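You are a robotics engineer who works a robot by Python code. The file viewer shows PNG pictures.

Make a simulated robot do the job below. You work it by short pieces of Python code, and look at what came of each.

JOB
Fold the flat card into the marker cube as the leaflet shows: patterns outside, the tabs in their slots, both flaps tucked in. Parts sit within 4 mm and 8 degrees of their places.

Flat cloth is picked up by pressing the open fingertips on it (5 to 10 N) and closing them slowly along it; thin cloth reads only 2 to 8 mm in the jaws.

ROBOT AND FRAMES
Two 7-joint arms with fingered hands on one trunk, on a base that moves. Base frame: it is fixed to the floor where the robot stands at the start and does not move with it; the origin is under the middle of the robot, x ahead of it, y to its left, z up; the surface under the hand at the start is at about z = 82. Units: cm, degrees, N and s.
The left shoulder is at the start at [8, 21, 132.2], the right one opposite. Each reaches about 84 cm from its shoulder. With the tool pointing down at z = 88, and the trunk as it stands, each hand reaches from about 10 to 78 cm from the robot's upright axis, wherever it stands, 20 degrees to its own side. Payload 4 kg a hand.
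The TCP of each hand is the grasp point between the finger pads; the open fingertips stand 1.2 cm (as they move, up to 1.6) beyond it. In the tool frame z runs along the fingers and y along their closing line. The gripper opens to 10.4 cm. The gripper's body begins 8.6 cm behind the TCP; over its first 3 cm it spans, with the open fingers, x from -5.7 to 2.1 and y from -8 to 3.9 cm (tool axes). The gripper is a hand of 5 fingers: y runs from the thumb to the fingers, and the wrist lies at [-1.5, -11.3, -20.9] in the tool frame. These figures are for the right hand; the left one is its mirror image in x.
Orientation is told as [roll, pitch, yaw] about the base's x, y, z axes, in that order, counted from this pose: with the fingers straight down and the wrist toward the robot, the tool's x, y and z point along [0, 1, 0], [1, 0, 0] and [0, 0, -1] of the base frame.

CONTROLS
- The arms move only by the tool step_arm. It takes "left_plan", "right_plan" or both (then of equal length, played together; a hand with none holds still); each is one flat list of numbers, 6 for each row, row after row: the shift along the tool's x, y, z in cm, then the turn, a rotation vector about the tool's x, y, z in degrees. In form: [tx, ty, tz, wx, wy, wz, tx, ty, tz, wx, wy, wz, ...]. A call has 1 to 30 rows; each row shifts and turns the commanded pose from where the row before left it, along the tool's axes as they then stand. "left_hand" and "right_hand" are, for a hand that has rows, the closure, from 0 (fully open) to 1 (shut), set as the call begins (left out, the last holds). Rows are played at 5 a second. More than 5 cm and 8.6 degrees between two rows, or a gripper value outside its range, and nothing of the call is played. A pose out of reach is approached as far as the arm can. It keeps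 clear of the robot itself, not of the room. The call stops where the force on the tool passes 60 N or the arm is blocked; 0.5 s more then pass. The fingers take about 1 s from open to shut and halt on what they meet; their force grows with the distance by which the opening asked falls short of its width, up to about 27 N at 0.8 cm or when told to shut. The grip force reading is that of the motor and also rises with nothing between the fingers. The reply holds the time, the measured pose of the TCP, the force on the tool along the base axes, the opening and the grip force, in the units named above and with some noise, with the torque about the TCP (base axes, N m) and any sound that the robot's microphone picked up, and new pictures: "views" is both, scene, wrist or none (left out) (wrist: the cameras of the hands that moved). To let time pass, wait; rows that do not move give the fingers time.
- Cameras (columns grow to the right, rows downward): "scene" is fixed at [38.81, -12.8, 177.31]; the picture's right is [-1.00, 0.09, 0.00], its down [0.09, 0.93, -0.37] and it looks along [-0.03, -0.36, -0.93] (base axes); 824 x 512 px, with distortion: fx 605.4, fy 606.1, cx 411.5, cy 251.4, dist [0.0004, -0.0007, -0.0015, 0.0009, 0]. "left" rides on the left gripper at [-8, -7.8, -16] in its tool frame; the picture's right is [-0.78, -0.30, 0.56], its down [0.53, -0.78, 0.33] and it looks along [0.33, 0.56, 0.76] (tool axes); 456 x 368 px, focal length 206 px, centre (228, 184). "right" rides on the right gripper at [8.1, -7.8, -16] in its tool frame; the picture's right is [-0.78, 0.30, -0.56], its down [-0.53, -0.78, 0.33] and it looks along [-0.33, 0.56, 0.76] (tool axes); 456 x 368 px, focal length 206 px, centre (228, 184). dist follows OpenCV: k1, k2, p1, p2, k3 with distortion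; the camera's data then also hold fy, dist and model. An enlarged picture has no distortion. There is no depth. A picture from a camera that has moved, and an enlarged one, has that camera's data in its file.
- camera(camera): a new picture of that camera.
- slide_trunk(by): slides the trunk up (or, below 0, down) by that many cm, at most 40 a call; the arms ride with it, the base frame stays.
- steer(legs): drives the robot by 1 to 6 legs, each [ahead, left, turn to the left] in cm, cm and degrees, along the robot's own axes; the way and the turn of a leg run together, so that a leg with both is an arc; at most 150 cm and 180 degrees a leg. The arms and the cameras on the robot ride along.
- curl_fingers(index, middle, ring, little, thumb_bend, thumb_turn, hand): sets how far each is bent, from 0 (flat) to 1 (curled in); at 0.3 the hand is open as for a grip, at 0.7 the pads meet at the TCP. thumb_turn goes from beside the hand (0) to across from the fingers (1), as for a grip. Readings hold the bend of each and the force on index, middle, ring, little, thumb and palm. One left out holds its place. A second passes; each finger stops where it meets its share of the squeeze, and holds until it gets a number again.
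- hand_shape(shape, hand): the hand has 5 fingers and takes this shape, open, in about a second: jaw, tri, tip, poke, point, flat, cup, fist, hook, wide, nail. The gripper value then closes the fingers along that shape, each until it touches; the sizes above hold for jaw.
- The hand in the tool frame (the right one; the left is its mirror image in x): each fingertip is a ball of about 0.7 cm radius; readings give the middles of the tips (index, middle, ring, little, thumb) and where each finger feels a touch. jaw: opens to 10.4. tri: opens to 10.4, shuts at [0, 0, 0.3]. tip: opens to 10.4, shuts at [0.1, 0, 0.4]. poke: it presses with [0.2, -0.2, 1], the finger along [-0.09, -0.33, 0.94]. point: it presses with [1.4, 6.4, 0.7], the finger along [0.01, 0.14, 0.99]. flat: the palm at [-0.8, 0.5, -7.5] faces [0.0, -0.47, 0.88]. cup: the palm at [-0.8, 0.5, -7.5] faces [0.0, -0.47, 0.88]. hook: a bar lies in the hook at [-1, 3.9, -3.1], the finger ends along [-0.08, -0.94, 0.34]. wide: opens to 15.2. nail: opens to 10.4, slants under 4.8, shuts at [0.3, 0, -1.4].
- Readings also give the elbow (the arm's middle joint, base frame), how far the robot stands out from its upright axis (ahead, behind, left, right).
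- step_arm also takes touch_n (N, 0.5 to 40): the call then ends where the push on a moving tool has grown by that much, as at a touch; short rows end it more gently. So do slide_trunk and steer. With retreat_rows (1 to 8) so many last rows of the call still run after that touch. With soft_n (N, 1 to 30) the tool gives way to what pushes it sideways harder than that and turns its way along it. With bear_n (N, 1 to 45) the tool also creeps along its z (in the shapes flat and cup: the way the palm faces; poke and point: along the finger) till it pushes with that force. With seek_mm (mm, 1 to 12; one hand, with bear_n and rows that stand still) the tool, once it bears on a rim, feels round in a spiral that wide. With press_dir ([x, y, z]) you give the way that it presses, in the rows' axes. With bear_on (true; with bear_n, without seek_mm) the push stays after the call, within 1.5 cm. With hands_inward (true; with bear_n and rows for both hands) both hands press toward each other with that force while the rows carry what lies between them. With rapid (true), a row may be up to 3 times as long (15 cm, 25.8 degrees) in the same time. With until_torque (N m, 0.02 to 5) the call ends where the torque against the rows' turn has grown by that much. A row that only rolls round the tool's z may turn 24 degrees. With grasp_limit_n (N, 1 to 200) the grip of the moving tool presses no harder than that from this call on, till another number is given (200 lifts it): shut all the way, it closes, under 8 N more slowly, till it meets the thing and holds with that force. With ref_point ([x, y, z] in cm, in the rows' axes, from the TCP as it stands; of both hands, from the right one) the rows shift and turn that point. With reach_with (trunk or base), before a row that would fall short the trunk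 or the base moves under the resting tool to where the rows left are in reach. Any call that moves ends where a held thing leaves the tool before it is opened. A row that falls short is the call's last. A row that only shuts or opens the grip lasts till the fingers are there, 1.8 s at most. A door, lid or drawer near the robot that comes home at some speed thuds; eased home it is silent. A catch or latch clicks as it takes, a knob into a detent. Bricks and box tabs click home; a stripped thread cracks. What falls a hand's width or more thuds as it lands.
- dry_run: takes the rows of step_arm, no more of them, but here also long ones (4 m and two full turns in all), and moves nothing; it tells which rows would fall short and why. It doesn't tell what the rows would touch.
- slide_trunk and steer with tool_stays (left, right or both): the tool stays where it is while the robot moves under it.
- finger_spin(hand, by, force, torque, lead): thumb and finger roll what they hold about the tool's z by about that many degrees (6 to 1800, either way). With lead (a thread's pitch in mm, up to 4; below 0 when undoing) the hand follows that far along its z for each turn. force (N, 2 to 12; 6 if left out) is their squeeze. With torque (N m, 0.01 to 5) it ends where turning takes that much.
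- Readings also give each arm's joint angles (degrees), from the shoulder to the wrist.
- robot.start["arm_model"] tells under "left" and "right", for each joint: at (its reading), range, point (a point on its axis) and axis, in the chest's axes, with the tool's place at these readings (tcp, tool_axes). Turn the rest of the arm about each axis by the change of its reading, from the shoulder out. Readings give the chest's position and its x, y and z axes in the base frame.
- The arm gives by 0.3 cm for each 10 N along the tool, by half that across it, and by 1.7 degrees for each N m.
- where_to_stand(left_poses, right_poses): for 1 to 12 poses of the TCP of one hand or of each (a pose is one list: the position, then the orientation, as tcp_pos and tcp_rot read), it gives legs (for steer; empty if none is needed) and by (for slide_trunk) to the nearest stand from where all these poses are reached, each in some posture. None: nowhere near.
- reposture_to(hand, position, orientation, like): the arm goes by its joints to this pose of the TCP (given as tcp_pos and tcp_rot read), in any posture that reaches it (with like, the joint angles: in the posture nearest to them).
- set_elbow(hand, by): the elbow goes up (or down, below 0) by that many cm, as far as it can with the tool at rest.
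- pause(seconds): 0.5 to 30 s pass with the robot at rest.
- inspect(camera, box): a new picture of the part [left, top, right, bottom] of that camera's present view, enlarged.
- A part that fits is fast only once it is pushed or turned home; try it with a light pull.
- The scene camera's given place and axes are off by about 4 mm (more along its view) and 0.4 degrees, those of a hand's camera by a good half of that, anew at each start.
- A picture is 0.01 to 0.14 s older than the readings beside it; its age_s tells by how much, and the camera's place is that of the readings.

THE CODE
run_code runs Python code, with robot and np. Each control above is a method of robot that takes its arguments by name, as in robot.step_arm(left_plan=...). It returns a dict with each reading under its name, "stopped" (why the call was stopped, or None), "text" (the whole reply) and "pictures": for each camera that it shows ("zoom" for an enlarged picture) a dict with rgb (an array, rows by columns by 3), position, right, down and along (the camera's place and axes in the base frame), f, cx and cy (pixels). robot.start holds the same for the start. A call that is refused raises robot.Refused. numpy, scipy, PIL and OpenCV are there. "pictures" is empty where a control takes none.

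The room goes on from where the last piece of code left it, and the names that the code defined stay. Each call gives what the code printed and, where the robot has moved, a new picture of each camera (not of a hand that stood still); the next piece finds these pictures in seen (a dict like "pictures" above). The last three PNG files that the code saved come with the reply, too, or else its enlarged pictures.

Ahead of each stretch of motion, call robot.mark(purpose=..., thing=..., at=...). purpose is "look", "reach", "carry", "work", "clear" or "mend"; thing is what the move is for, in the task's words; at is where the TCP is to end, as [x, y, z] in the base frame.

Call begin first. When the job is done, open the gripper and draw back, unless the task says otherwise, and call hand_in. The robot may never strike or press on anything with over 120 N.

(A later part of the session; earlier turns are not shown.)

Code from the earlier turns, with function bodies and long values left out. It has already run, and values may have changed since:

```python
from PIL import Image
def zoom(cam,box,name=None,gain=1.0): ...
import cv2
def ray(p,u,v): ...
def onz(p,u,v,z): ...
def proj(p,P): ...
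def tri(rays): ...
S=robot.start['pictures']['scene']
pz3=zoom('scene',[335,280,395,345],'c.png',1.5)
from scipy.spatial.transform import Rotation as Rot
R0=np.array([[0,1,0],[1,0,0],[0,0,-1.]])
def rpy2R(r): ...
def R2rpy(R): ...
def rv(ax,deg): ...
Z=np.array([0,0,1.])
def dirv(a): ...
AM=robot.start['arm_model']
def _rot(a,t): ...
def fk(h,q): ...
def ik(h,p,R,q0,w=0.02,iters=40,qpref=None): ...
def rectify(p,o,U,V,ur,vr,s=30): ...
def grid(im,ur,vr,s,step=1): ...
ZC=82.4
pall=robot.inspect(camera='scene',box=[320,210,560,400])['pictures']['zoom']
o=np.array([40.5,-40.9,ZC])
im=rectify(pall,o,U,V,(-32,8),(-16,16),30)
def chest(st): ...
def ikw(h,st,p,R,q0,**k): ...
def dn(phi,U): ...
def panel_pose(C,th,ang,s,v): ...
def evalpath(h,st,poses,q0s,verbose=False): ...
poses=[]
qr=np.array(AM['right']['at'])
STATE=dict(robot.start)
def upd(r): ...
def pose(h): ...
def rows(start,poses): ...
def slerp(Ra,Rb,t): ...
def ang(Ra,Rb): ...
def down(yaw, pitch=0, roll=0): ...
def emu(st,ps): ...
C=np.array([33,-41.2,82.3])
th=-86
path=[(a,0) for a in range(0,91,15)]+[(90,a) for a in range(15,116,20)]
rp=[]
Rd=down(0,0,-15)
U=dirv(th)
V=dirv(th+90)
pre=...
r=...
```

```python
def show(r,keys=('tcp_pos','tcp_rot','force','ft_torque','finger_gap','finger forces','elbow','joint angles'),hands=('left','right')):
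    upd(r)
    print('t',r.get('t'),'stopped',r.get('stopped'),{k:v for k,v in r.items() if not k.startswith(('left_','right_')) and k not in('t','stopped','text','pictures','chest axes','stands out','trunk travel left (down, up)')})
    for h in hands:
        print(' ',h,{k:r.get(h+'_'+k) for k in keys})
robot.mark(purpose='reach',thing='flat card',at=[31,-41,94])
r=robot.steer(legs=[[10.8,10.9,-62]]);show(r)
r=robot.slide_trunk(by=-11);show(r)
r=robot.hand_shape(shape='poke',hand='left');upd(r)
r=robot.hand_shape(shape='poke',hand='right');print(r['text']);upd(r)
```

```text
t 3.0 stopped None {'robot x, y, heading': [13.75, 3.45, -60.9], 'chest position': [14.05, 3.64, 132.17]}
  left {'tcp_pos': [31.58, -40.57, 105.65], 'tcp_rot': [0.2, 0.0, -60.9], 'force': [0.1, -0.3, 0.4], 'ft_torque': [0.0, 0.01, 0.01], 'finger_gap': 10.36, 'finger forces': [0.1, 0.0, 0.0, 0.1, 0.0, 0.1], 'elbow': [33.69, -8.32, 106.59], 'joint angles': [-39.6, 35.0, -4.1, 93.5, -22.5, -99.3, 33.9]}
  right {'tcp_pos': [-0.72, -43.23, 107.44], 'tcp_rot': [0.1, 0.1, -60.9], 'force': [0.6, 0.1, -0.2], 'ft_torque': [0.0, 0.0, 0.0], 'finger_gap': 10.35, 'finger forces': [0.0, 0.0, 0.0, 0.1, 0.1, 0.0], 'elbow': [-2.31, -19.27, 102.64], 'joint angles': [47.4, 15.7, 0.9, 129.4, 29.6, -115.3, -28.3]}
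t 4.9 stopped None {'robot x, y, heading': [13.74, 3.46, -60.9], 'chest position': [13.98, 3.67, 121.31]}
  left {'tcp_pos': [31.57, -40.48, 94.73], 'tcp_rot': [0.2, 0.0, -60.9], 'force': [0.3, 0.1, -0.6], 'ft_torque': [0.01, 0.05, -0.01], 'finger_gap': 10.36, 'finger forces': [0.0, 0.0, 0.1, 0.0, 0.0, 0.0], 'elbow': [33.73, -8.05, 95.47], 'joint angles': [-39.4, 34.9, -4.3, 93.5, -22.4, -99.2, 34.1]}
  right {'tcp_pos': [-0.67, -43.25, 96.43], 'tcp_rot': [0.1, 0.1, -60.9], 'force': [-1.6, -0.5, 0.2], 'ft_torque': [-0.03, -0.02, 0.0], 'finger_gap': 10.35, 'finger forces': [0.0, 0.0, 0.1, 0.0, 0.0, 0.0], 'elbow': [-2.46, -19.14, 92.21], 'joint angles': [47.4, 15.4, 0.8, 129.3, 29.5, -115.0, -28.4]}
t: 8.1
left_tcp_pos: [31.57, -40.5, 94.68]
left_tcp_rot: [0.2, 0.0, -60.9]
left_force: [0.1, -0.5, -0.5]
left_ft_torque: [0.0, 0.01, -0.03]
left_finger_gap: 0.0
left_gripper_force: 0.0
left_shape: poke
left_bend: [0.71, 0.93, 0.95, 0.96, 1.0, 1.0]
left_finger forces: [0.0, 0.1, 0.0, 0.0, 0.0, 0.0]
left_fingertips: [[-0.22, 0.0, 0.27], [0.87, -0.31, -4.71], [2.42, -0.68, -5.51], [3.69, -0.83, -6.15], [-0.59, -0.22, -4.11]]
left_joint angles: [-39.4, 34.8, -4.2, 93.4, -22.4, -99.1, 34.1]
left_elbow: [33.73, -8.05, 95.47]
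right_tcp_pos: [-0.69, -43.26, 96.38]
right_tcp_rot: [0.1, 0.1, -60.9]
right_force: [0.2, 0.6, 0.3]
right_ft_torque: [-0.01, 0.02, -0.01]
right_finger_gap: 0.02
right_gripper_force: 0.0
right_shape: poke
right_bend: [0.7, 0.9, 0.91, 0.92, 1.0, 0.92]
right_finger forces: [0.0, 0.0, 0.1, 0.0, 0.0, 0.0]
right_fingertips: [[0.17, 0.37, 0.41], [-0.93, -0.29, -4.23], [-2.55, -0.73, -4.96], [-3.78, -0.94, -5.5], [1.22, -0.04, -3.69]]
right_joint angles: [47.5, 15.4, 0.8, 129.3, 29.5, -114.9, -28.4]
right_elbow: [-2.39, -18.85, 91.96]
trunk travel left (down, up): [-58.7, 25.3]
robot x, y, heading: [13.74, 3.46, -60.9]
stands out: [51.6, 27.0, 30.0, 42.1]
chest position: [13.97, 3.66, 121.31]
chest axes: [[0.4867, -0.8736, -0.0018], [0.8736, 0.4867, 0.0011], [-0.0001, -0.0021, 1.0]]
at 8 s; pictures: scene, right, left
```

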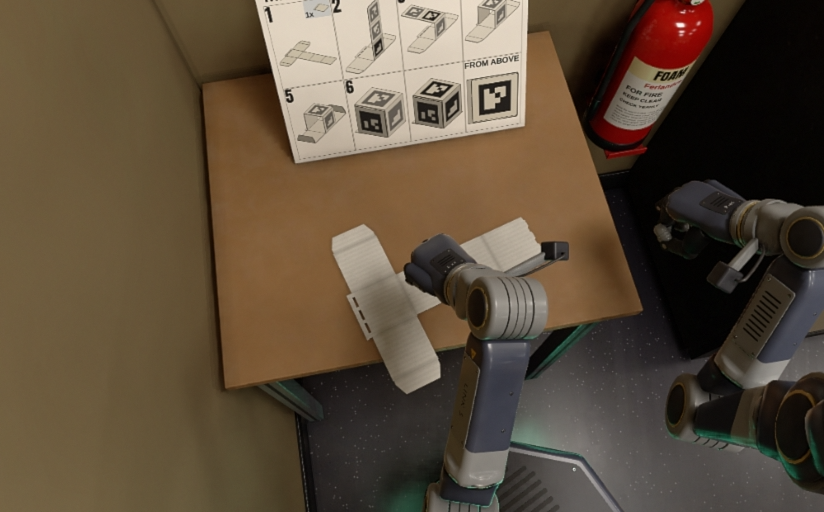

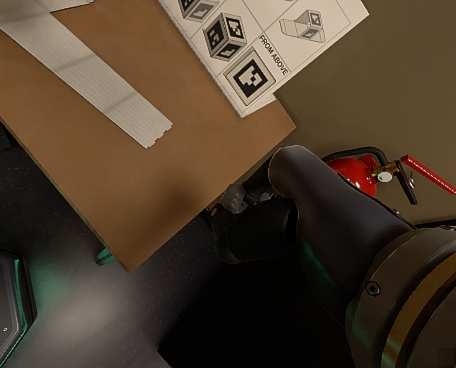

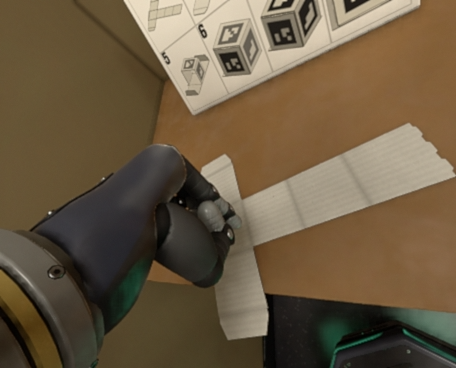

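```python
p1=zoom('scene',[480,205,560,275],'a.png',1.4)
p2=zoom('left',[385,105,456,195],'b.png',1.4)
p3=zoom('left',[140,130,280,300],'c.png',2.0)
print(onz(S,690,357,0))
```

```text
[-46.2  -41.05   0.  ]
at 8 s; pictures: a.png, b.png, c.png
```

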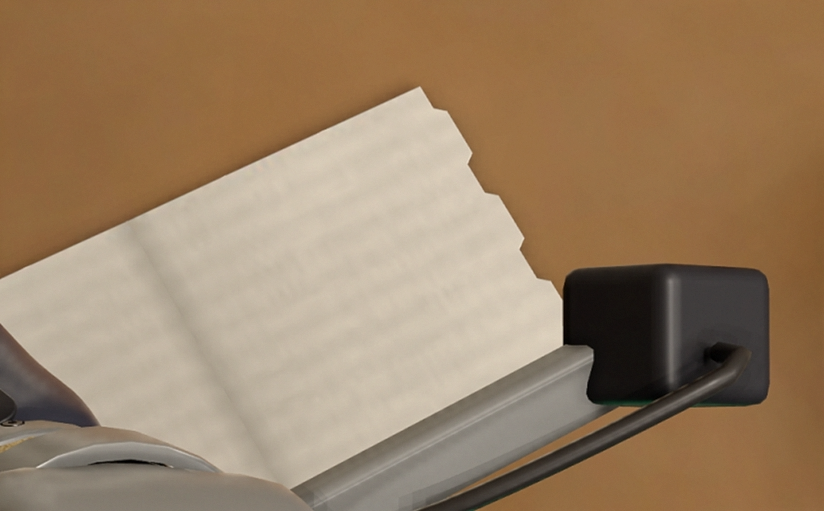

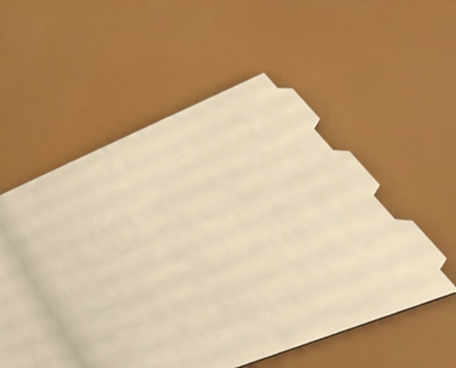

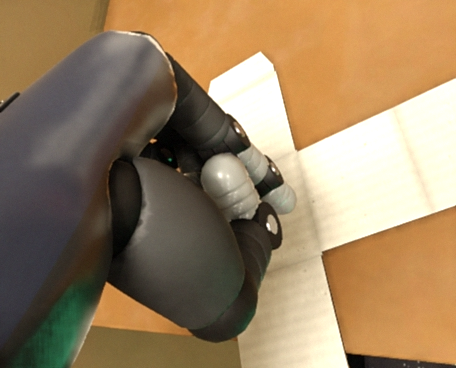

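```python
from scipy.interpolate import CubicSpline, PchipInterpolator
from scipy.spatial.transform import Slerp, RotationSpline
def ease(n,a=0.2):
    t=(np.arange(n)+0.5)/n
    w=np.minimum(1,np.minimum(t,1-t)/a+0.15) if a>0 else np.ones(n)
    return np.cumsum(w)/w.sum()
def path(keys,n=None,vmax=3.6,wmax=7.0,a=0.2,lin=False):
    P=np.array([k[0] for k in keys]);Rs=[k[1] for k in keys]
    c=np.array([max(np.linalg.norm(P[i+1]-P[i])/vmax,ang(Rs[i],Rs[i+1])/wmax,1e-3) for i in range(len(P)-1)])
    s=np.r_[0,np.cumsum(c)];L=s[-1];s=s/L
    if n is None:n=max(2,int(np.ceil(L/(1-0.75*a))))
    e=np.clip(ease(n,a),0,1)
    if lin: PP=np.array([np.interp(e,s,P[:,k]) for k in range(3)]).T
    else: PP=PchipInterpolator(s,P)(e)
    RR=Slerp(s,Rot.from_matrix(np.array(Rs)))(e).as_matrix()
    return list(zip(PP,RR))
def chk(rw):
    a=np.array(rw).reshape(-1,6);return len(a),round(np.linalg.norm(a[:,:3],axis=1).max(),2),round(np.linalg.norm(a[:,3:],axis=1).max(),2)
def tips(h):
    p,R=pose(h);return np.array(STATE[h+'_fingertips'])@R.T+p
def at_tip(P,R,tip): return np.array(P,float)-R@np.array(tip),R
TL=np.array([-0.22,0,0.27]);TR=np.array([0.2,0.1,0.33])
C0=np.array([40.64,-41.08,0]);U0=dirv(20.5);V0=dirv(110.5)
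RLh=down(-108,8,25);RRd=down(0,5,-15)
pL=C0-2.3*U0+6.5*V0;pR=C0+0*U0-8*V0
# clearance of the left hand to the strip's slab after the turn
Vf=dirv(4);Uf=dirv(-86)
for nme,pt in dict(cam=[-8,-7.8,-16],kn=[-1.2,4.1,-8],pip=[-1.2,2.5,-3.5],thumb=[-2.3,-5.5,-9],little=[5.2,1,-4],wrist=[1.5,-11.3,-20.9]).items():
    d=RLh@(np.array(pt)-TL);print(nme,round(d@Uf-2.3,1),round(d@Vf+6.5,1),round(d[2]+0.7,1))
kl=[pose('left'),at_tip(pL+[0,0,88.5],RLh,TL),at_tip(pL+[0,0,84.0],RLh,TL)]
kr=[pose('right'),(np.array([30,-50,91.]),slerp(pose('right')[1],RRd,0.8)),at_tip(pR+[-1.5,0,86.5],RRd,TR),at_tip(pR+[0,0,84.0],RRd,TR)]
rl=rows(pose('left'),path(kl,18));rr=rows(pose('right'),path(kr,18));print(chk(rl),chk(rr))
print(robot.dry_run(left_plan=rl,right_plan=rr)['text'])
```

```text
cam -11.8 9.6 17.6
kn 1.5 8.0 9.1
pip -0.2 6.5 4.8
thumb -7.9 10.6 9.2
little 0.6 12.6 2.4
wrist -11.8 20.8 17.5
(18, np.float64(1.78), np.float64(3.95)) (18, np.float64(3.3), np.float64(4.79))
every row is in reach
left fingertips at the last pose, as now bent (base frame): [[36.3, -35.7, 84.0], [39.5, -35.6, 87.9], [41.3, -35.7, 87.9], [42.7, -36.0, 88.1], [37.9, -35.3, 88.1]]
right fingertips at the last pose, as now bent (base frame): [[43.6, -48.4, 84.2], [42.6, -50.7, 88.3], [42.1, -52.4, 88.5], [41.9, -53.8, 88.7], [42.9, -48.5, 88.3]]
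at 8 s; pictures: scene
```

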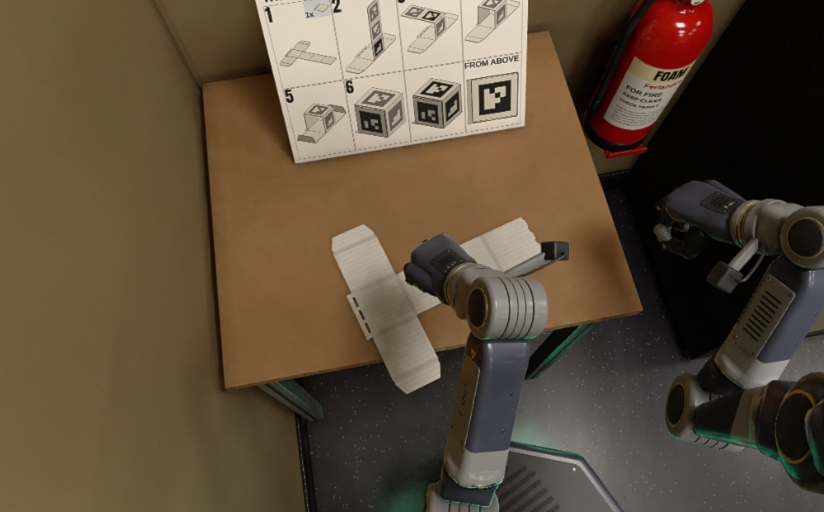

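```python
robot.mark(purpose='reach',thing='flat card',at=[float(x) for x in kl[-1][0]])
r=robot.step_arm(left_plan=rl,right_plan=rr);show(r)
print(tips('left'),tips('right'),STATE['right_fingertips'],STATE['right_bend'])
```

```text
t 12.7 stopped None {"left joints allow a turn about the tool's z of": [140.0, -210.0], "right joints allow a turn about the tool's z of": [130.0, -20.0], 'robot x, y, heading': [13.74, 3.46, -60.9], 'chest position': [14.09, 3.6, 121.36]}
  left {'tcp_pos': [36.59, -35.72, 83.98], 'tcp_rot': [-25.3, -7.3, -104.4], 'force': [0.4, 0.0, -0.3], 'ft_torque': [0.02, 0.04, -0.01], 'finger_gap': 0.0, 'finger forces': [0.1, 0.0, 0.0, 0.0, 0.0, 0.0], 'elbow': [37.03, 0.78, 92.21], 'joint angles': [-16.1, 15.8, 12.4, 87.9, 42.0, -81.3, -31.2]}
  right {'tcp_pos': [43.26, -48.64, 84.58], 'tcp_rot': [14.8, -4.8, -1.3], 'force': [0.3, 0.3, 0.7], 'ft_torque': [-0.01, -0.01, 0.01], 'finger_gap': 0.02, 'finger forces': [0.1, 0.1, 0.1, 0.0, 0.0, 0.0], 'elbow': [10.2, -32.28, 100.87], 'joint angles': [-1.4, 50.5, -15.1, 42.1, 52.5, -74.1, -49.1]}
[[ 36.28 -35.66  83.83]
 [ 39.5  -35.64  87.8 ]
 [ 41.28 -35.71  87.81]
 [ 42.7  -35.92  87.83]
 [ 37.95 -35.32  87.89]] [[ 43.32 -48.27  84.37]
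 [ 42.46 -50.78  88.83]
 [ 42.06 -52.48  89.19]
 [ 41.9  -53.68  89.45]
 [ 42.54 -49.06  88.73]] [[0.3, 0.03, 0.3], [-0.99, -0.39, -4.71], [-2.54, -0.72, -5.52], [-3.63, -0.83, -6.09], [0.65, -0.36, -4.17]] [0.71, 0.93, 0.95, 0.96, 1.0, 1.0]
at 13 s; pictures: scene, right, left
```

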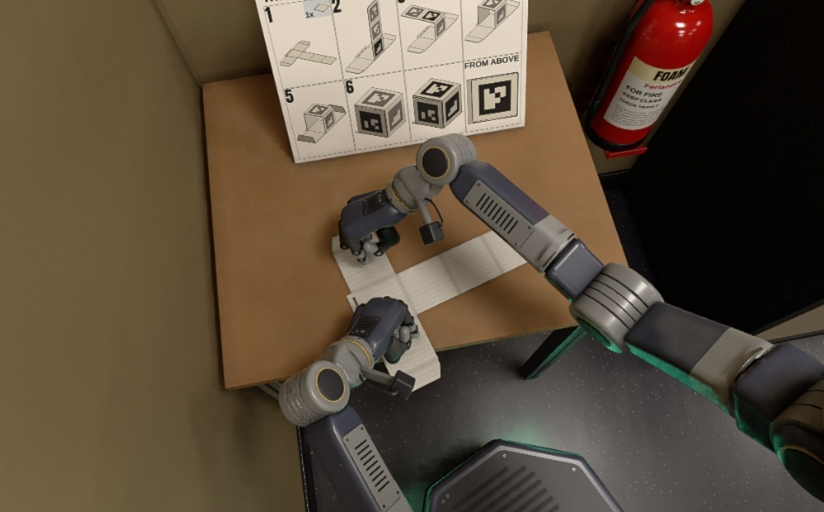

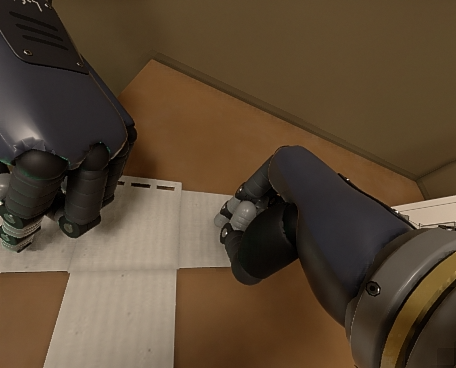

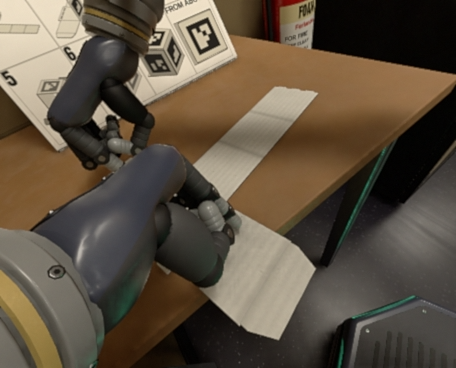

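```python
def shift_rows(h,ds):
    R=pose(h)[1];out=[]
    for d in ds: out+=[float(x) for x in R.T@np.array(d,float)]+[0,0,0]
    return out
robot.mark(purpose='reach',thing='flat card',at=[36.6,-35.7,83.2])
r=robot.step_arm(left_plan=shift_rows('left',[[0,0,-0.2]]+[[0,0,0]]*5),right_plan=shift_rows('right',[[0,0,-0.7]]+[[0,0,0]]*5),bear_n=4)
print(r['text']);upd(r)
print(tips('left')[0],tips('right')[0])
```

```text
t: 14.4
left_tcp_pos: [36.3, -35.58, 83.15]
left_tcp_rot: [-25.3, -7.5, -104.4]
left_force: [1.2, -0.9, 5.1]
left_mean force: [0.39, -0.32, 1.69]
left_ft_torque: [-0.03, 0.01, 0.0]
left_finger_gap: 0.0
left_gripper_force: 0.0
left_shape: poke
left_bend: [0.71, 0.93, 0.95, 0.96, 1.0, 1.0]
left_finger forces: [5.8, 0.0, 0.1, 0.0, 0.0, 0.0]
left_fingertips: [[-0.22, 0.0, 0.27], [0.87, -0.31, -4.71], [2.42, -0.68, -5.51], [3.69, -0.83, -6.15], [-0.59, -0.22, -4.11]]
left_touch: [[0.32, 0.18, 1.09], -, -, -, -]
left_joint angles: [-16.3, 14.8, 12.3, 87.3, 42.5, -79.7, -32.1]
left_elbow: [37.18, 1.35, 91.93]
right_tcp_pos: [43.14, -48.54, 83.17]
right_tcp_rot: [14.8, -5.0, -1.4]
right_force: [-0.3, 0.6, 5.5]
right_mean force: [0.29, -0.06, 1.78]
right_ft_torque: [0.0, -0.05, 0.0]
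right_finger_gap: 0.02
right_gripper_force: 0.0
right_shape: poke
right_bend: [0.71, 0.93, 0.95, 0.96, 1.0, 1.0]
right_finger forces: [4.6, 0.1, 0.0, 0.0, 0.0, 0.1]
right_fingertips: [[0.14, 0.0, 0.35], [-0.99, -0.39, -4.71], [-2.54, -0.72, -5.52], [-3.63, -0.83, -6.09], [0.65, -0.36, -4.17]]
right_touch: [[-0.3, 0.29, 0.96], -, -, -, -]
right_joint angles: [-1.5, 49.7, -14.8, 40.6, 52.9, -72.6, -50.9]
right_elbow: [10.4, -32.41, 100.47]
left joints allow a turn about the tool's z of: [140.0, -120.0]
right joints allow a turn about the tool's z of: [130.0, -20.0]
trunk travel left (down, up): [-58.7, 25.3]
robot x, y, heading: [13.75, 3.46, -60.9]
stands out: [67.9, 27.0, 29.0, 27.6]
chest position: [14.08, 3.67, 121.42]
chest axes: [[0.4867, -0.8735, -0.0018], [0.8735, 0.4867, -0.0001], [0.001, -0.0015, 1.0]]
[ 35.99 -35.52  83.  ] [ 43.17 -48.32  82.87]
at 14 s; pictures: scene, right, left
```

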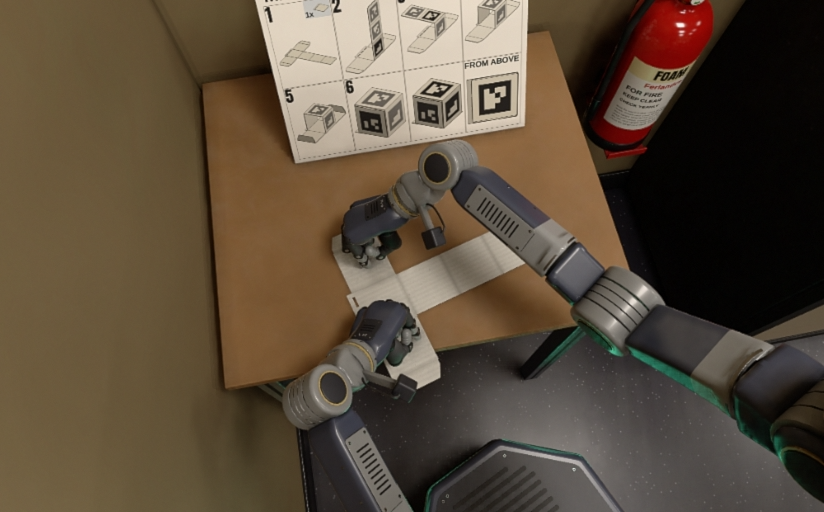

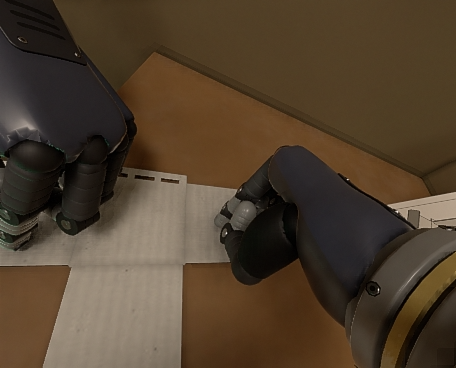

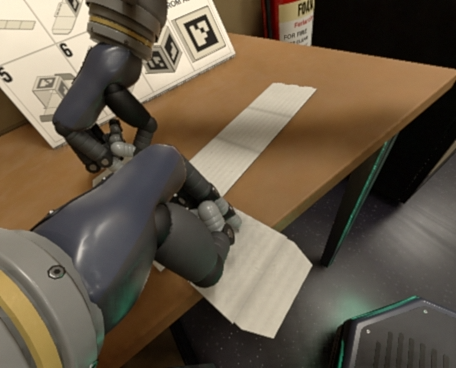

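```python
cen=np.array([36.78,-38.29,0])
def arc_rows(h,cen,deg,n,a=0.25):
    t=tips(h)[0];t0=t-cen;t0[2]=0
    pts=[t0]+[rv(Z,deg*e)@t0 for e in ease(n,a)]
    return shift_rows(h,np.diff(pts,axis=0))
robot.mark(purpose='work',thing='flat card',at=[36,-50,83.2])
r=robot.step_arm(left_plan=arc_rows('left',cen,-35,7),right_plan=arc_rows('right',cen,-35,7),bear_n=4);show(r)
print(tips('left')[0],tips('right')[0],r['left_mean force'] if 'left_mean force' in r else None)
```

```text
t 16.3 stopped None {"left joints allow a turn about the tool's z of": [140.0, -210.0], "right joints allow a turn about the tool's z of": [150.0, -30.0], 'robot x, y, heading': [13.74, 3.46, -60.9], 'chest position': [13.96, 3.7, 121.38]}
  left {'tcp_pos': [37.87, -35.57, 83.28], 'tcp_rot': [-25.3, -7.5, -104.5], 'force': [-1.5, 1.2, 6.7], 'ft_torque': [-0.01, 0.04, -0.01], 'finger_gap': 0.0, 'finger forces': [7.0, 0.0, 0.1, 0.1, 0.1, 0.1], 'elbow': [37.2, 0.59, 92.03], 'joint angles': [-14.3, 16.2, 13.1, 85.6, 43.0, -81.6, -34.3]}
  right {'tcp_pos': [36.0, -50.48, 83.08], 'tcp_rot': [14.7, -4.8, -1.4], 'force': [-0.1, -0.7, 0.3], 'ft_torque': [-0.01, -0.01, -0.02], 'finger_gap': 0.02, 'finger forces': [0.1, 0.1, 0.0, 0.0, 0.0, 0.1], 'elbow': [6.23, -31.65, 98.27], 'joint angles': [7.0, 44.6, -14.0, 49.0, 52.2, -80.2, -54.3]}
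[ 37.54 -35.48  83.16] [ 36.12 -50.17  82.88] None
at 16 s; pictures: scene, right, left
```

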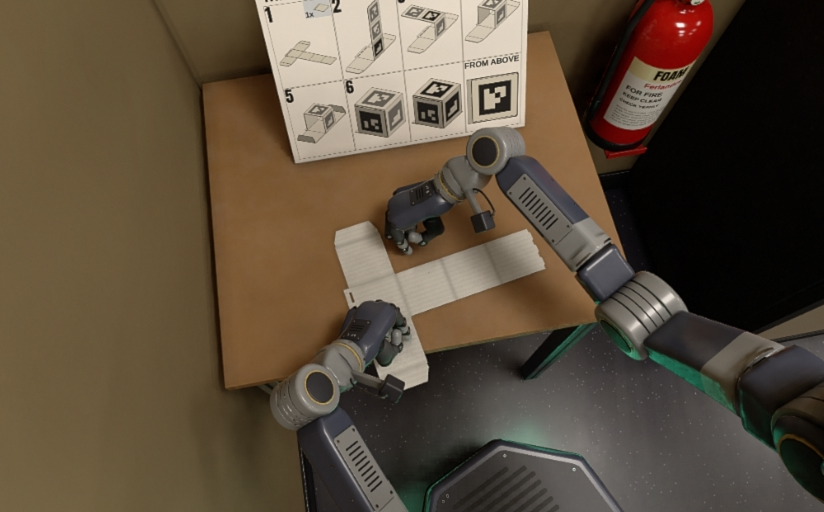

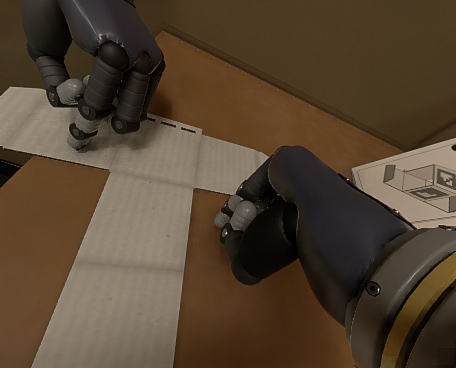

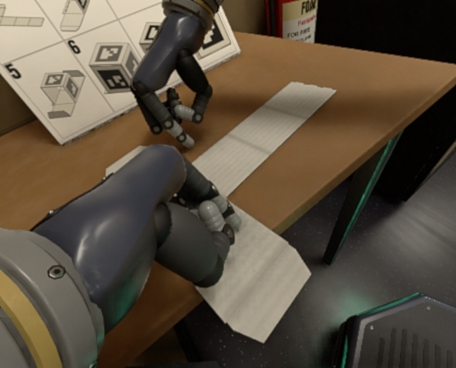

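```python
ZC=82.25
pall=zoom('scene',[320,210,560,400],'b.png',1.3)
th=12.5;U=dirv(th);V=dirv(th+90);o=np.array([41,-41,ZC])
im=rectify(pall,o,U,V,(-32,8),(-16,16),30)
Image.fromarray(grid(np.clip(im*1.4,0,255).astype(np.uint8),(-32,8),(-16,16),30)).save('a.png')
print(r['text'])
```

```text
t: 16.3
left_tcp_pos: [37.87, -35.57, 83.28]
left_tcp_rot: [-25.3, -7.5, -104.5]
left_force: [-1.5, 1.2, 6.7]
left_ft_torque: [-0.01, 0.04, -0.01]
left_finger_gap: 0.0
left_gripper_force: 0.1
left_shape: poke
left_bend: [0.71, 0.93, 0.95, 0.96, 1.0, 1.0]
left_finger forces: [7.0, 0.0, 0.1, 0.1, 0.1, 0.1]
left_fingertips: [[-0.26, -0.02, 0.25], [0.87, -0.31, -4.71], [2.42, -0.68, -5.51], [3.69, -0.83, -6.15], [-0.59, -0.22, -4.11]]
left_touch: [[0.2, 0.15, 0.92], -, -, -, -]
left_joint angles: [-14.3, 16.2, 13.1, 85.6, 43.0, -81.6, -34.3]
left_elbow: [37.2, 0.59, 92.03]
right_tcp_pos: [36.0, -50.48, 83.08]
right_tcp_rot: [14.7, -4.8, -1.4]
right_force: [-0.1, -0.7, 0.3]
right_ft_torque: [-0.01, -0.01, -0.02]
right_finger_gap: 0.02
right_gripper_force: 0.1
right_shape: poke
right_bend: [0.71, 0.93, 0.95, 0.96, 1.0, 1.0]
right_finger forces: [0.1, 0.1, 0.0, 0.0, 0.0, 0.1]
right_fingertips: [[0.25, 0.1, 0.28], [-0.99, -0.39, -4.71], [-2.54, -0.72, -5.52], [-3.63, -0.83, -6.09], [0.65, -0.36, -4.17]]
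right_joint angles: [7.0, 44.6, -14.0, 49.0, 52.2, -80.2, -54.3]
right_elbow: [6.23, -31.65, 98.27]
left joints allow a turn about the tool's z of: [140.0, -210.0]
right joints allow a turn about the tool's z of: [150.0, -30.0]
trunk travel left (down, up): [-58.7, 25.3]
robot x, y, heading: [13.74, 3.46, -60.9]
stands out: [66.1, 27.0, 28.8, 29.2]
chest position: [13.96, 3.7, 121.38]
chest axes: [[0.4867, -0.8736, -0.0018], [0.8736, 0.4867, 0.0005], [0.0005, -0.0018, 1.0]]
at 16 s; pictures: b.png, a.png
```

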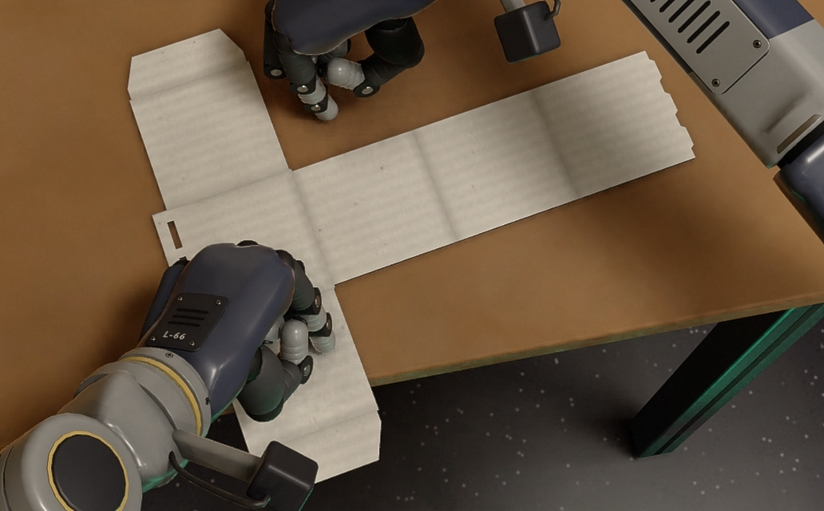

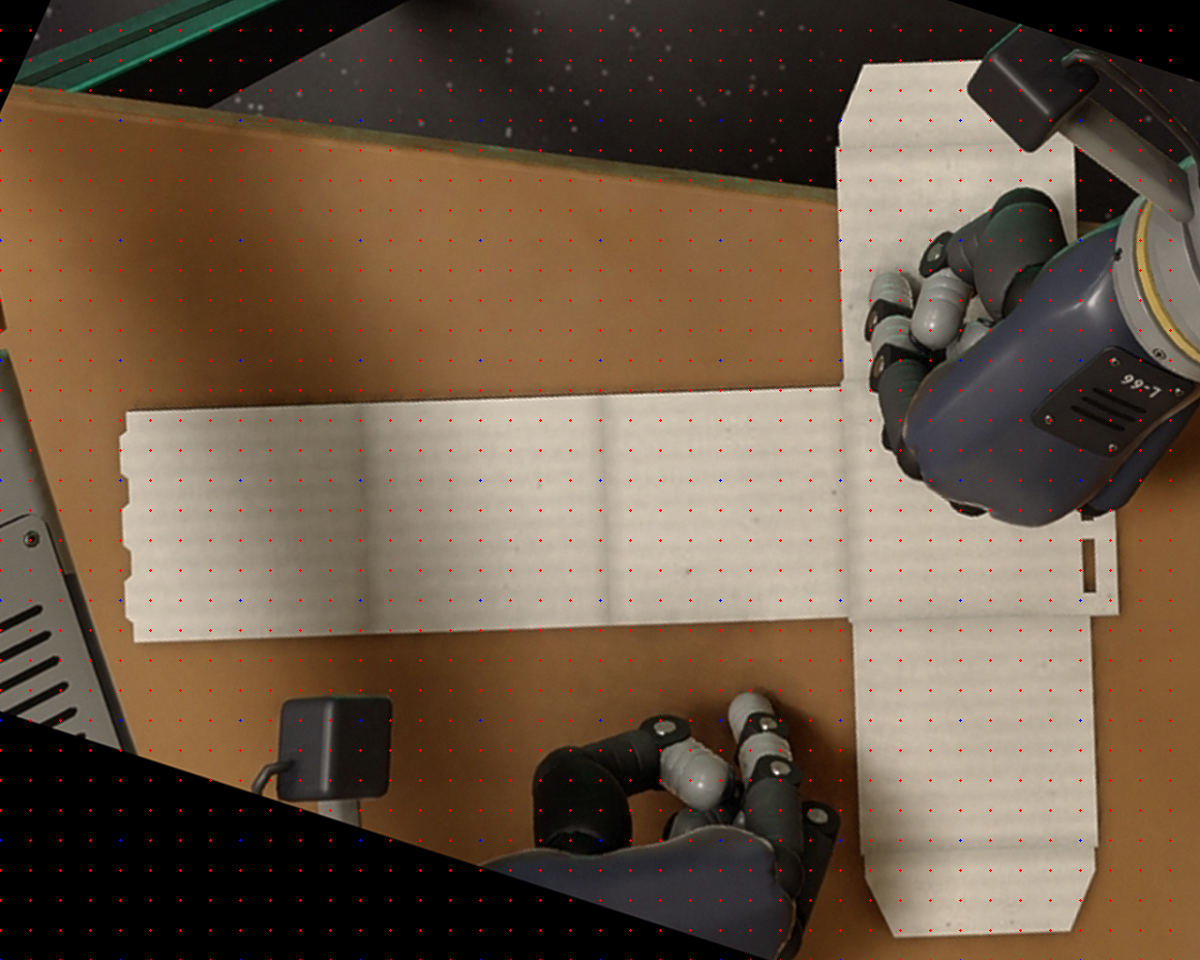

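```python
def cardpt(piv,th,u,v,pu=-2.15,pv=6.81): return np.array([piv[0],piv[1],0])+(u-pu)*dirv(th)+(v-pv)*dirv(th+90)
piv0=tips('left')[0].copy();piv1=np.array([39.4,-38.8,piv0[2]])
t0=tips('right')[0]
tgt=cardpt(piv0,14.45,-17,-5.1)+[0,0,82.85]
Rr=pose('right')[1]
ks=[(t0,Rr),(0.5*(t0+tgt)+[0,0,0.6],Rr),(tgt,Rr)]
pp=[t0]+[p for p,_ in path(ks,5)]
rr=shift_rows('right',np.diff(pp,axis=0))
robot.mark(purpose='mend',thing='flat card',at=[float(x) for x in tgt])
r=robot.step_arm(right_plan=rr);show(r)
n=18;e=ease(n,0.15)
pl=[piv0];pr_=[tips('right')[0]*[1,1,0]]
for s in e:
    pv=piv0+(piv1-piv0)*min(1,max(0,(s-0.25)/0.6));pl.append(pv)
    pr_.append(cardpt(pv,17.0+(-45-17.0)*s,-17,-4.3))
rl=shift_rows('left',np.diff(pl,axis=0));rr=shift_rows('right',np.diff(pr_,axis=0))
print(chk(rl),chk(rr),np.array(pr_)[::3]);print(robot.dry_run(left_plan=rl,right_plan=rr)['text'])
```

```text
t 18.4 stopped None {"right joints allow a turn about the tool's z of": [190.0, -50.0], 'robot x, y, heading': [13.74, 3.46, -60.9], 'chest position': [13.95, 3.74, 121.37]}
  left {'tcp_pos': [37.98, -35.48, 83.18], 'tcp_rot': [-25.3, -7.4, -104.5], 'force': [-0.1, 3.2, 6.8], 'ft_torque': [-0.03, 0.03, -0.05], 'finger_gap': 0.0, 'finger forces': [7.4, 0.0, 0.0, 0.0, 0.0, 0.0], 'elbow': [37.2, 0.59, 92.03], 'joint angles': [-14.2, 16.3, 13.1, 85.6, 42.9, -81.7, -34.4]}
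  right {'tcp_pos': [26.18, -50.95, 83.03], 'tcp_rot': [14.8, -4.7, -1.4], 'force': [-0.1, 0.5, 0.0], 'ft_torque': [-0.01, 0.04, 0.01], 'finger_gap': 0.02, 'finger forces': [0.0, 0.1, 0.1, 0.1, 0.0, 0.0], 'elbow': [2.12, -29.8, 95.96], 'joint angles': [18.8, 37.6, -12.6, 60.0, 51.4, -91.1, -59.8]}
(18, np.float64(0.39), np.float64(0.0)) (18, np.float64(1.25), np.float64(0.0)) [[ 26.29 -50.55   0.  ]
 [ 24.64 -48.81   0.  ]
 [ 22.43 -46.3    0.  ]
 [ 21.22 -44.05   0.  ]
 [ 20.7  -41.51   0.  ]
 [ 20.85 -38.69   0.  ]
 [ 21.04 -36.16   0.  ]]
every row is in reach
left fingertips at the last pose, as now bent (base frame): [[39.5, -38.7, 82.7], [42.7, -38.6, 86.7], [44.5, -38.8, 86.7], [45.9, -39.0, 86.8], [41.1, -38.3, 86.8]]
right fingertips at the last pose, as now bent (base frame): [[21.0, -36.2, 82.8], [20.1, -38.6, 87.3], [19.7, -40.4, 87.6], [19.5, -41.7, 87.9], [20.2, -37.0, 87.1]]
at 18 s; pictures: scene, right
```

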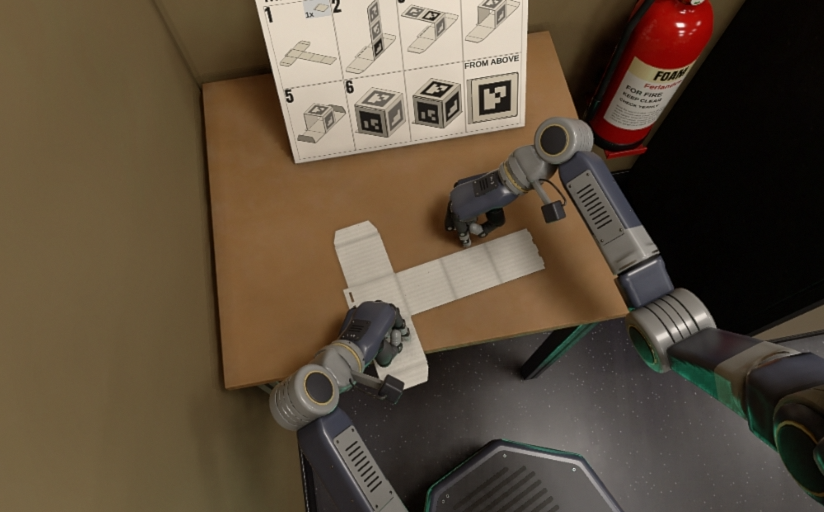

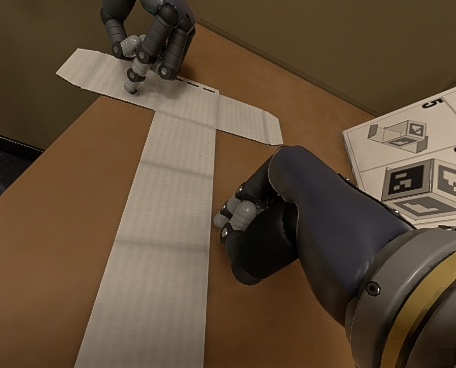

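```python
robot.mark(purpose='work',thing='flat card',at=[21,-36.5,83])
r=robot.step_arm(left_plan=[0]*12+rl,right_plan=shift_rows('right',[[0,0,-0.15],[0,0,0]])+rr,bear_n=4);show(r)
print(tips('left')[0],tips('right')[0])
```

```text
t 22.9 stopped None {"left joints allow a turn about the tool's z of": [80.0, -180.0], "right joints allow a turn about the tool's z of": [120.0, -150.0], 'robot x, y, heading': [13.75, 3.46, -60.9], 'chest position': [13.97, 3.72, 121.37]}
  left {'tcp_pos': [39.88, -39.03, 83.28], 'tcp_rot': [-25.2, -7.6, -104.4], 'force': [-0.5, 0.0, 6.1], 'ft_torque': [-0.07, 0.04, 0.0], 'finger_gap': 0.0, 'finger forces': [6.3, 0.0, 0.1, 0.0, 0.0, 0.0], 'elbow': [38.91, -2.84, 93.23], 'joint angles': [-12.6, 23.5, 13.0, 76.5, 41.9, -81.1, -36.6]}
  right {'tcp_pos': [20.84, -36.62, 82.99], 'tcp_rot': [14.8, -4.7, -1.4], 'force': [1.0, -0.8, -0.1], 'ft_torque': [0.04, -0.01, 0.01], 'finger_gap': 0.02, 'finger forces': [0.4, 0.0, 0.0, 0.0, 0.0, 0.1], 'elbow': [-0.56, -16.38, 91.47], 'joint angles': [24.9, 9.0, -12.8, 97.7, 47.0, -100.7, -55.7]}
[ 39.45 -39.36  83.06] [ 20.64 -36.31  82.83]
at 23 s; pictures: scene, right, left
```

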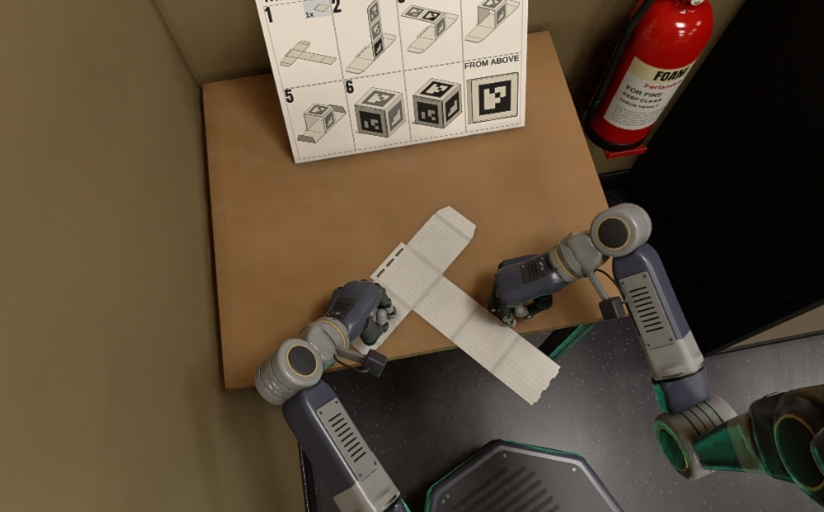

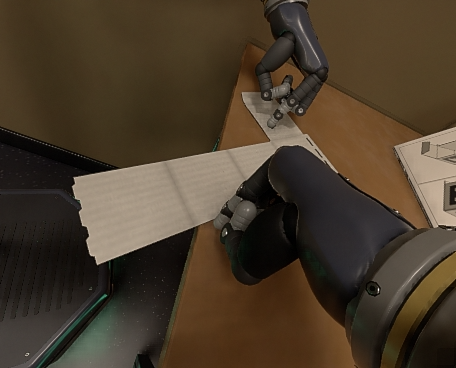

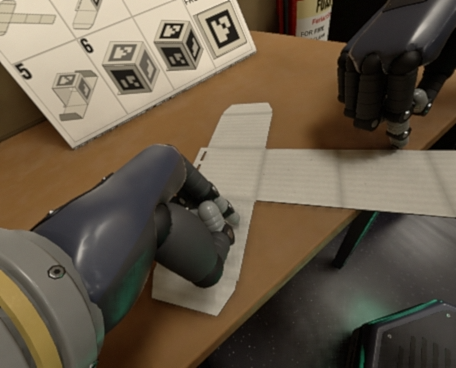

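```python
def rect_show(p,o,th,ur,vr,name,s=30,gain=1.4):
    im=rectify(p,np.array(o,float),dirv(th),dirv(th+90),ur,vr,s)
    Image.fromarray(grid(np.clip(im*gain,0,255).astype(np.uint8),ur,vr,s)).save(name)
pall=zoom('scene',[340,200,580,410])
piv=tips('left')[0]
o=cardpt(piv,-45,0,0)+[0,0,ZC];print(o)
rect_show(pall,o,-45,(-32,8),(-16,16),'a.png')
pz=zoom('right',[50,140,230,280],'b.png',1.5)
pz2=zoom('scene',[500,345,580,415],'c.png',1.5)
```

```text
[ 36.15 -45.69  82.25]
at 23 s; pictures: a.png, b.png, c.png
```

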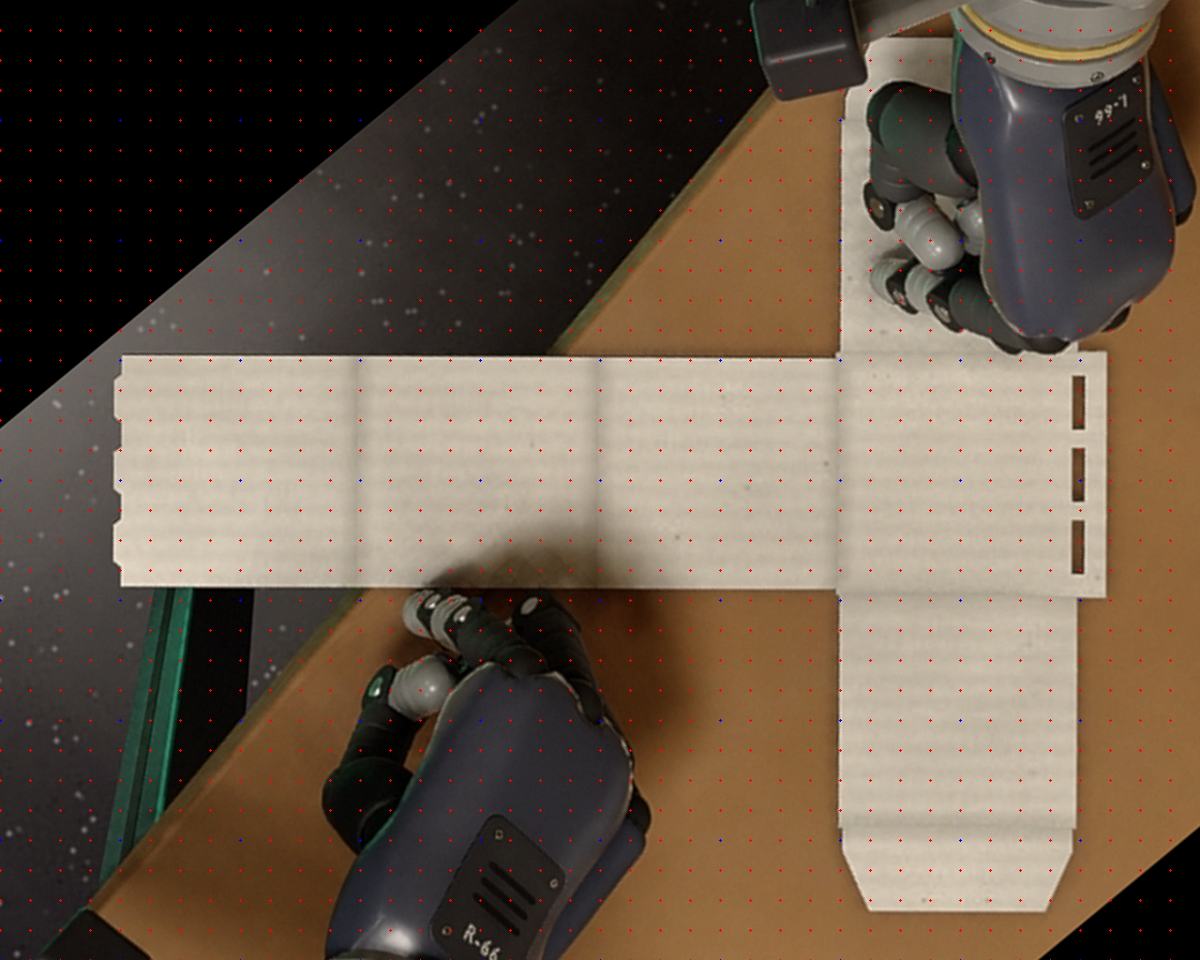

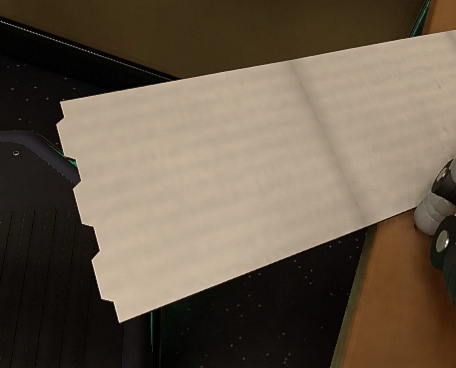

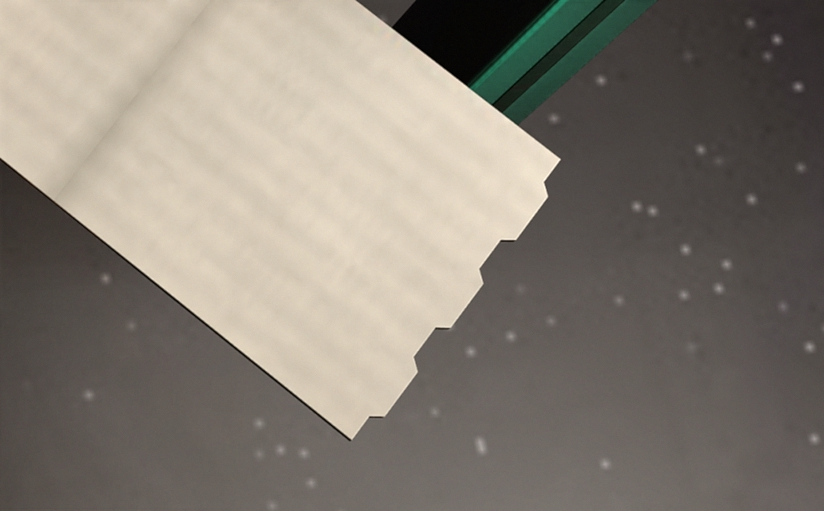

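```python
print(tri([ray(pz,61,101),ray(pz2,351,438)]),tri([ray(pz,119,321),ray(pz2,561,158)]))
piv=np.array([39.42,-39.25,0]);PU,PV=-2.2,6.7
def cp(th,u,v): return cardpt(piv,th,u,v,PU,PV)
Rr=pose('right')[1];t0=tips('right')[0]
Re=down(2,35,-10)
keys=[(t0,Rr),(cp(-45.2,-20,-5.0)+[0,0,83.1],Rr),(cp(-45.2,-23.2,-5.2)+[0,0,82.9],Rr),(cp(-45.2,-24,-5.1)+[0,0,81.9],Rr)]
tp=path(keys,7,a=0.0)
for s in ease(12,0.25):
    tp.append((cp(-43.7+(-86.5+43.7)*s,-24+1.5*s,-4.55)+[0,0,81.9-0.2*s],slerp(Rr,Re,s)))
ps_=[at_tip(p,R,TR) for p,R in tp]
rr=rows(at_tip(t0,Rr,TR),ps_);print(chk(rr),np.array([p for p,_ in tp]))
d=robot.dry_run(right_plan=rr);print(d['text'])
if 'every row' in d['text']:
    robot.mark(purpose='work',thing='flat card',at=[float(x) for x in ps_[-1][0]])
    r=robot.step_arm(right_plan=rr);show(r);print(tips('left')[0],tips('right')[0])
```

```text
(array([ 19.46, -23.16,  82.19]), [0.21, 0.21]) (array([ 14.06, -28.54,  82.45]), [0.24, 0.24])
(19, np.float64(1.76), np.float64(3.04)) [[ 19.8  -35.76  82.99]
 [ 18.99 -35.18  83.09]
 [ 18.19 -34.56  83.1 ]
 [ 17.36 -33.86  83.06]
 [ 16.6  -33.17  82.98]
 [ 16.05 -32.58  82.8 ]
 [ 15.69 -32.1   81.9 ]
 [ 16.09 -31.8   81.89]
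 [ 16.55 -30.73  81.88]
 [ 17.34 -29.18  81.86]
 [ 18.24 -27.67  81.84]
 [ 19.25 -26.24  81.82]
 [ 20.35 -24.89  81.8 ]
 [ 21.54 -23.64  81.78]
 [ 22.81 -22.48  81.76]
 [ 24.16 -21.43  81.74]
 [ 25.54 -20.49  81.72]
 [ 26.48 -19.93  81.71]
 [ 26.95 -19.67  81.7 ]]
every row is in reach
right fingertips at the last pose, as now bent (base frame): [[27.0, -19.6, 81.6], [24.1, -21.6, 85.2], [23.4, -23.3, 85.4], [23.0, -24.5, 85.6], [24.4, -20.0, 85.0]]
t 27.0 stopped None {"right joints allow a turn about the tool's z of": [0.0, -270.0], 'robot x, y, heading': [13.74, 3.46, -60.9], 'chest position': [14.06, 3.68, 121.35]}
  left {'tcp_pos': [39.89, -38.89, 82.97], 'tcp_rot': [-25.3, -7.2, -104.3], 'force': [1.1, -0.5, 2.4], 'ft_torque': [0.02, 0.01, 0.0], 'finger_gap': 0.0, 'finger forces': [2.5, 0.1, 0.1, 0.0, 0.0, 0.0], 'elbow': [39.03, -2.59, 93.04], 'joint angles': [-12.6, 23.6, 13.0, 76.4, 41.7, -81.1, -36.4]}
  right {'tcp_pos': [26.98, -20.02, 81.86], 'tcp_rot': [12.6, -34.6, -4.9], 'force': [-1.1, -0.2, 0.7], 'ft_torque': [0.03, 0.03, 0.0], 'finger_gap': 0.02, 'finger forces': [0.1, 0.0, 0.0, 0.0, 0.0, 0.1], 'elbow': [-2.69, 4.7, 96.93], 'joint angles': [23.8, -32.5, -12.0, 108.5, 68.5, -75.4, -88.9]}
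[ 39.72 -38.36  83.01] [ 26.91 -19.71  81.61]
at 27 s; pictures: scene, right
```

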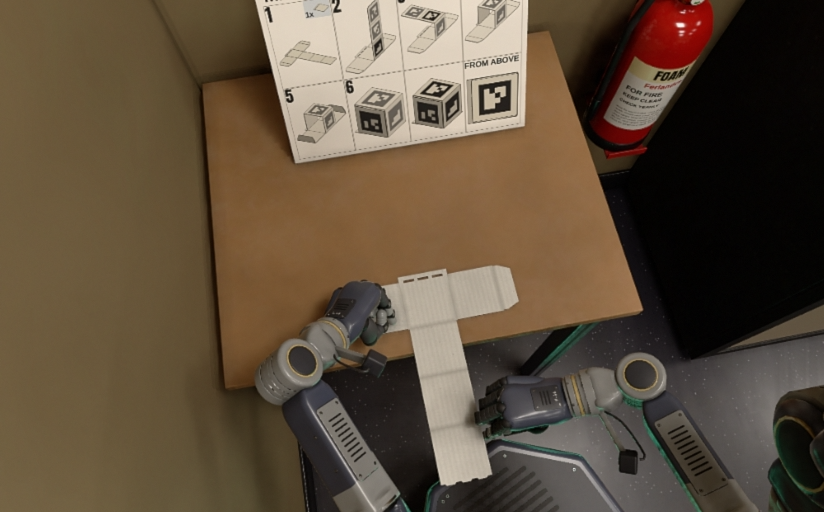

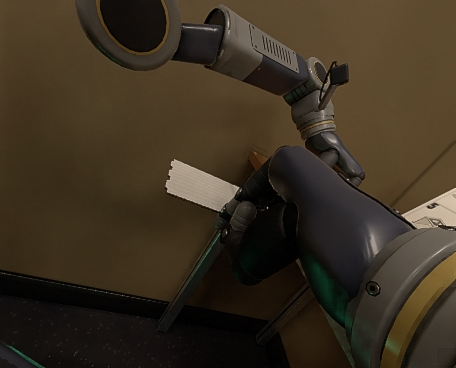

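```python
print(STATE['left_fingertips'],STATE['left_bend'],STATE.get('left_touch'))
pall=zoom('scene',[340,255,540,495])
o=np.array([33,-41.5,ZC])
rect_show(pall,o,-86.5,(-32,8),(-16,16),'a.png')
pz=zoom('right',[150,140,270,236],'b.png',1.5)
pl_=robot.camera(camera='left')['pictures']['left'];Image.fromarray(cv2.resize(pl_['rgb'],None,fx=2,fy=2,interpolation=cv2.INTER_CUBIC)).save('c.png')
```

```text
[[-0.31, -0.46, 0.04], [0.87, -0.31, -4.71], [2.42, -0.68, -5.51], [3.69, -0.83, -6.15], [-0.59, -0.22, -4.11]] [0.73, 0.93, 0.95, 0.96, 1.0, 1.0] [[0.27, -0.57, 0.8], None, None, None, None]
at 27 s; pictures: a.png, b.png, c.png
```

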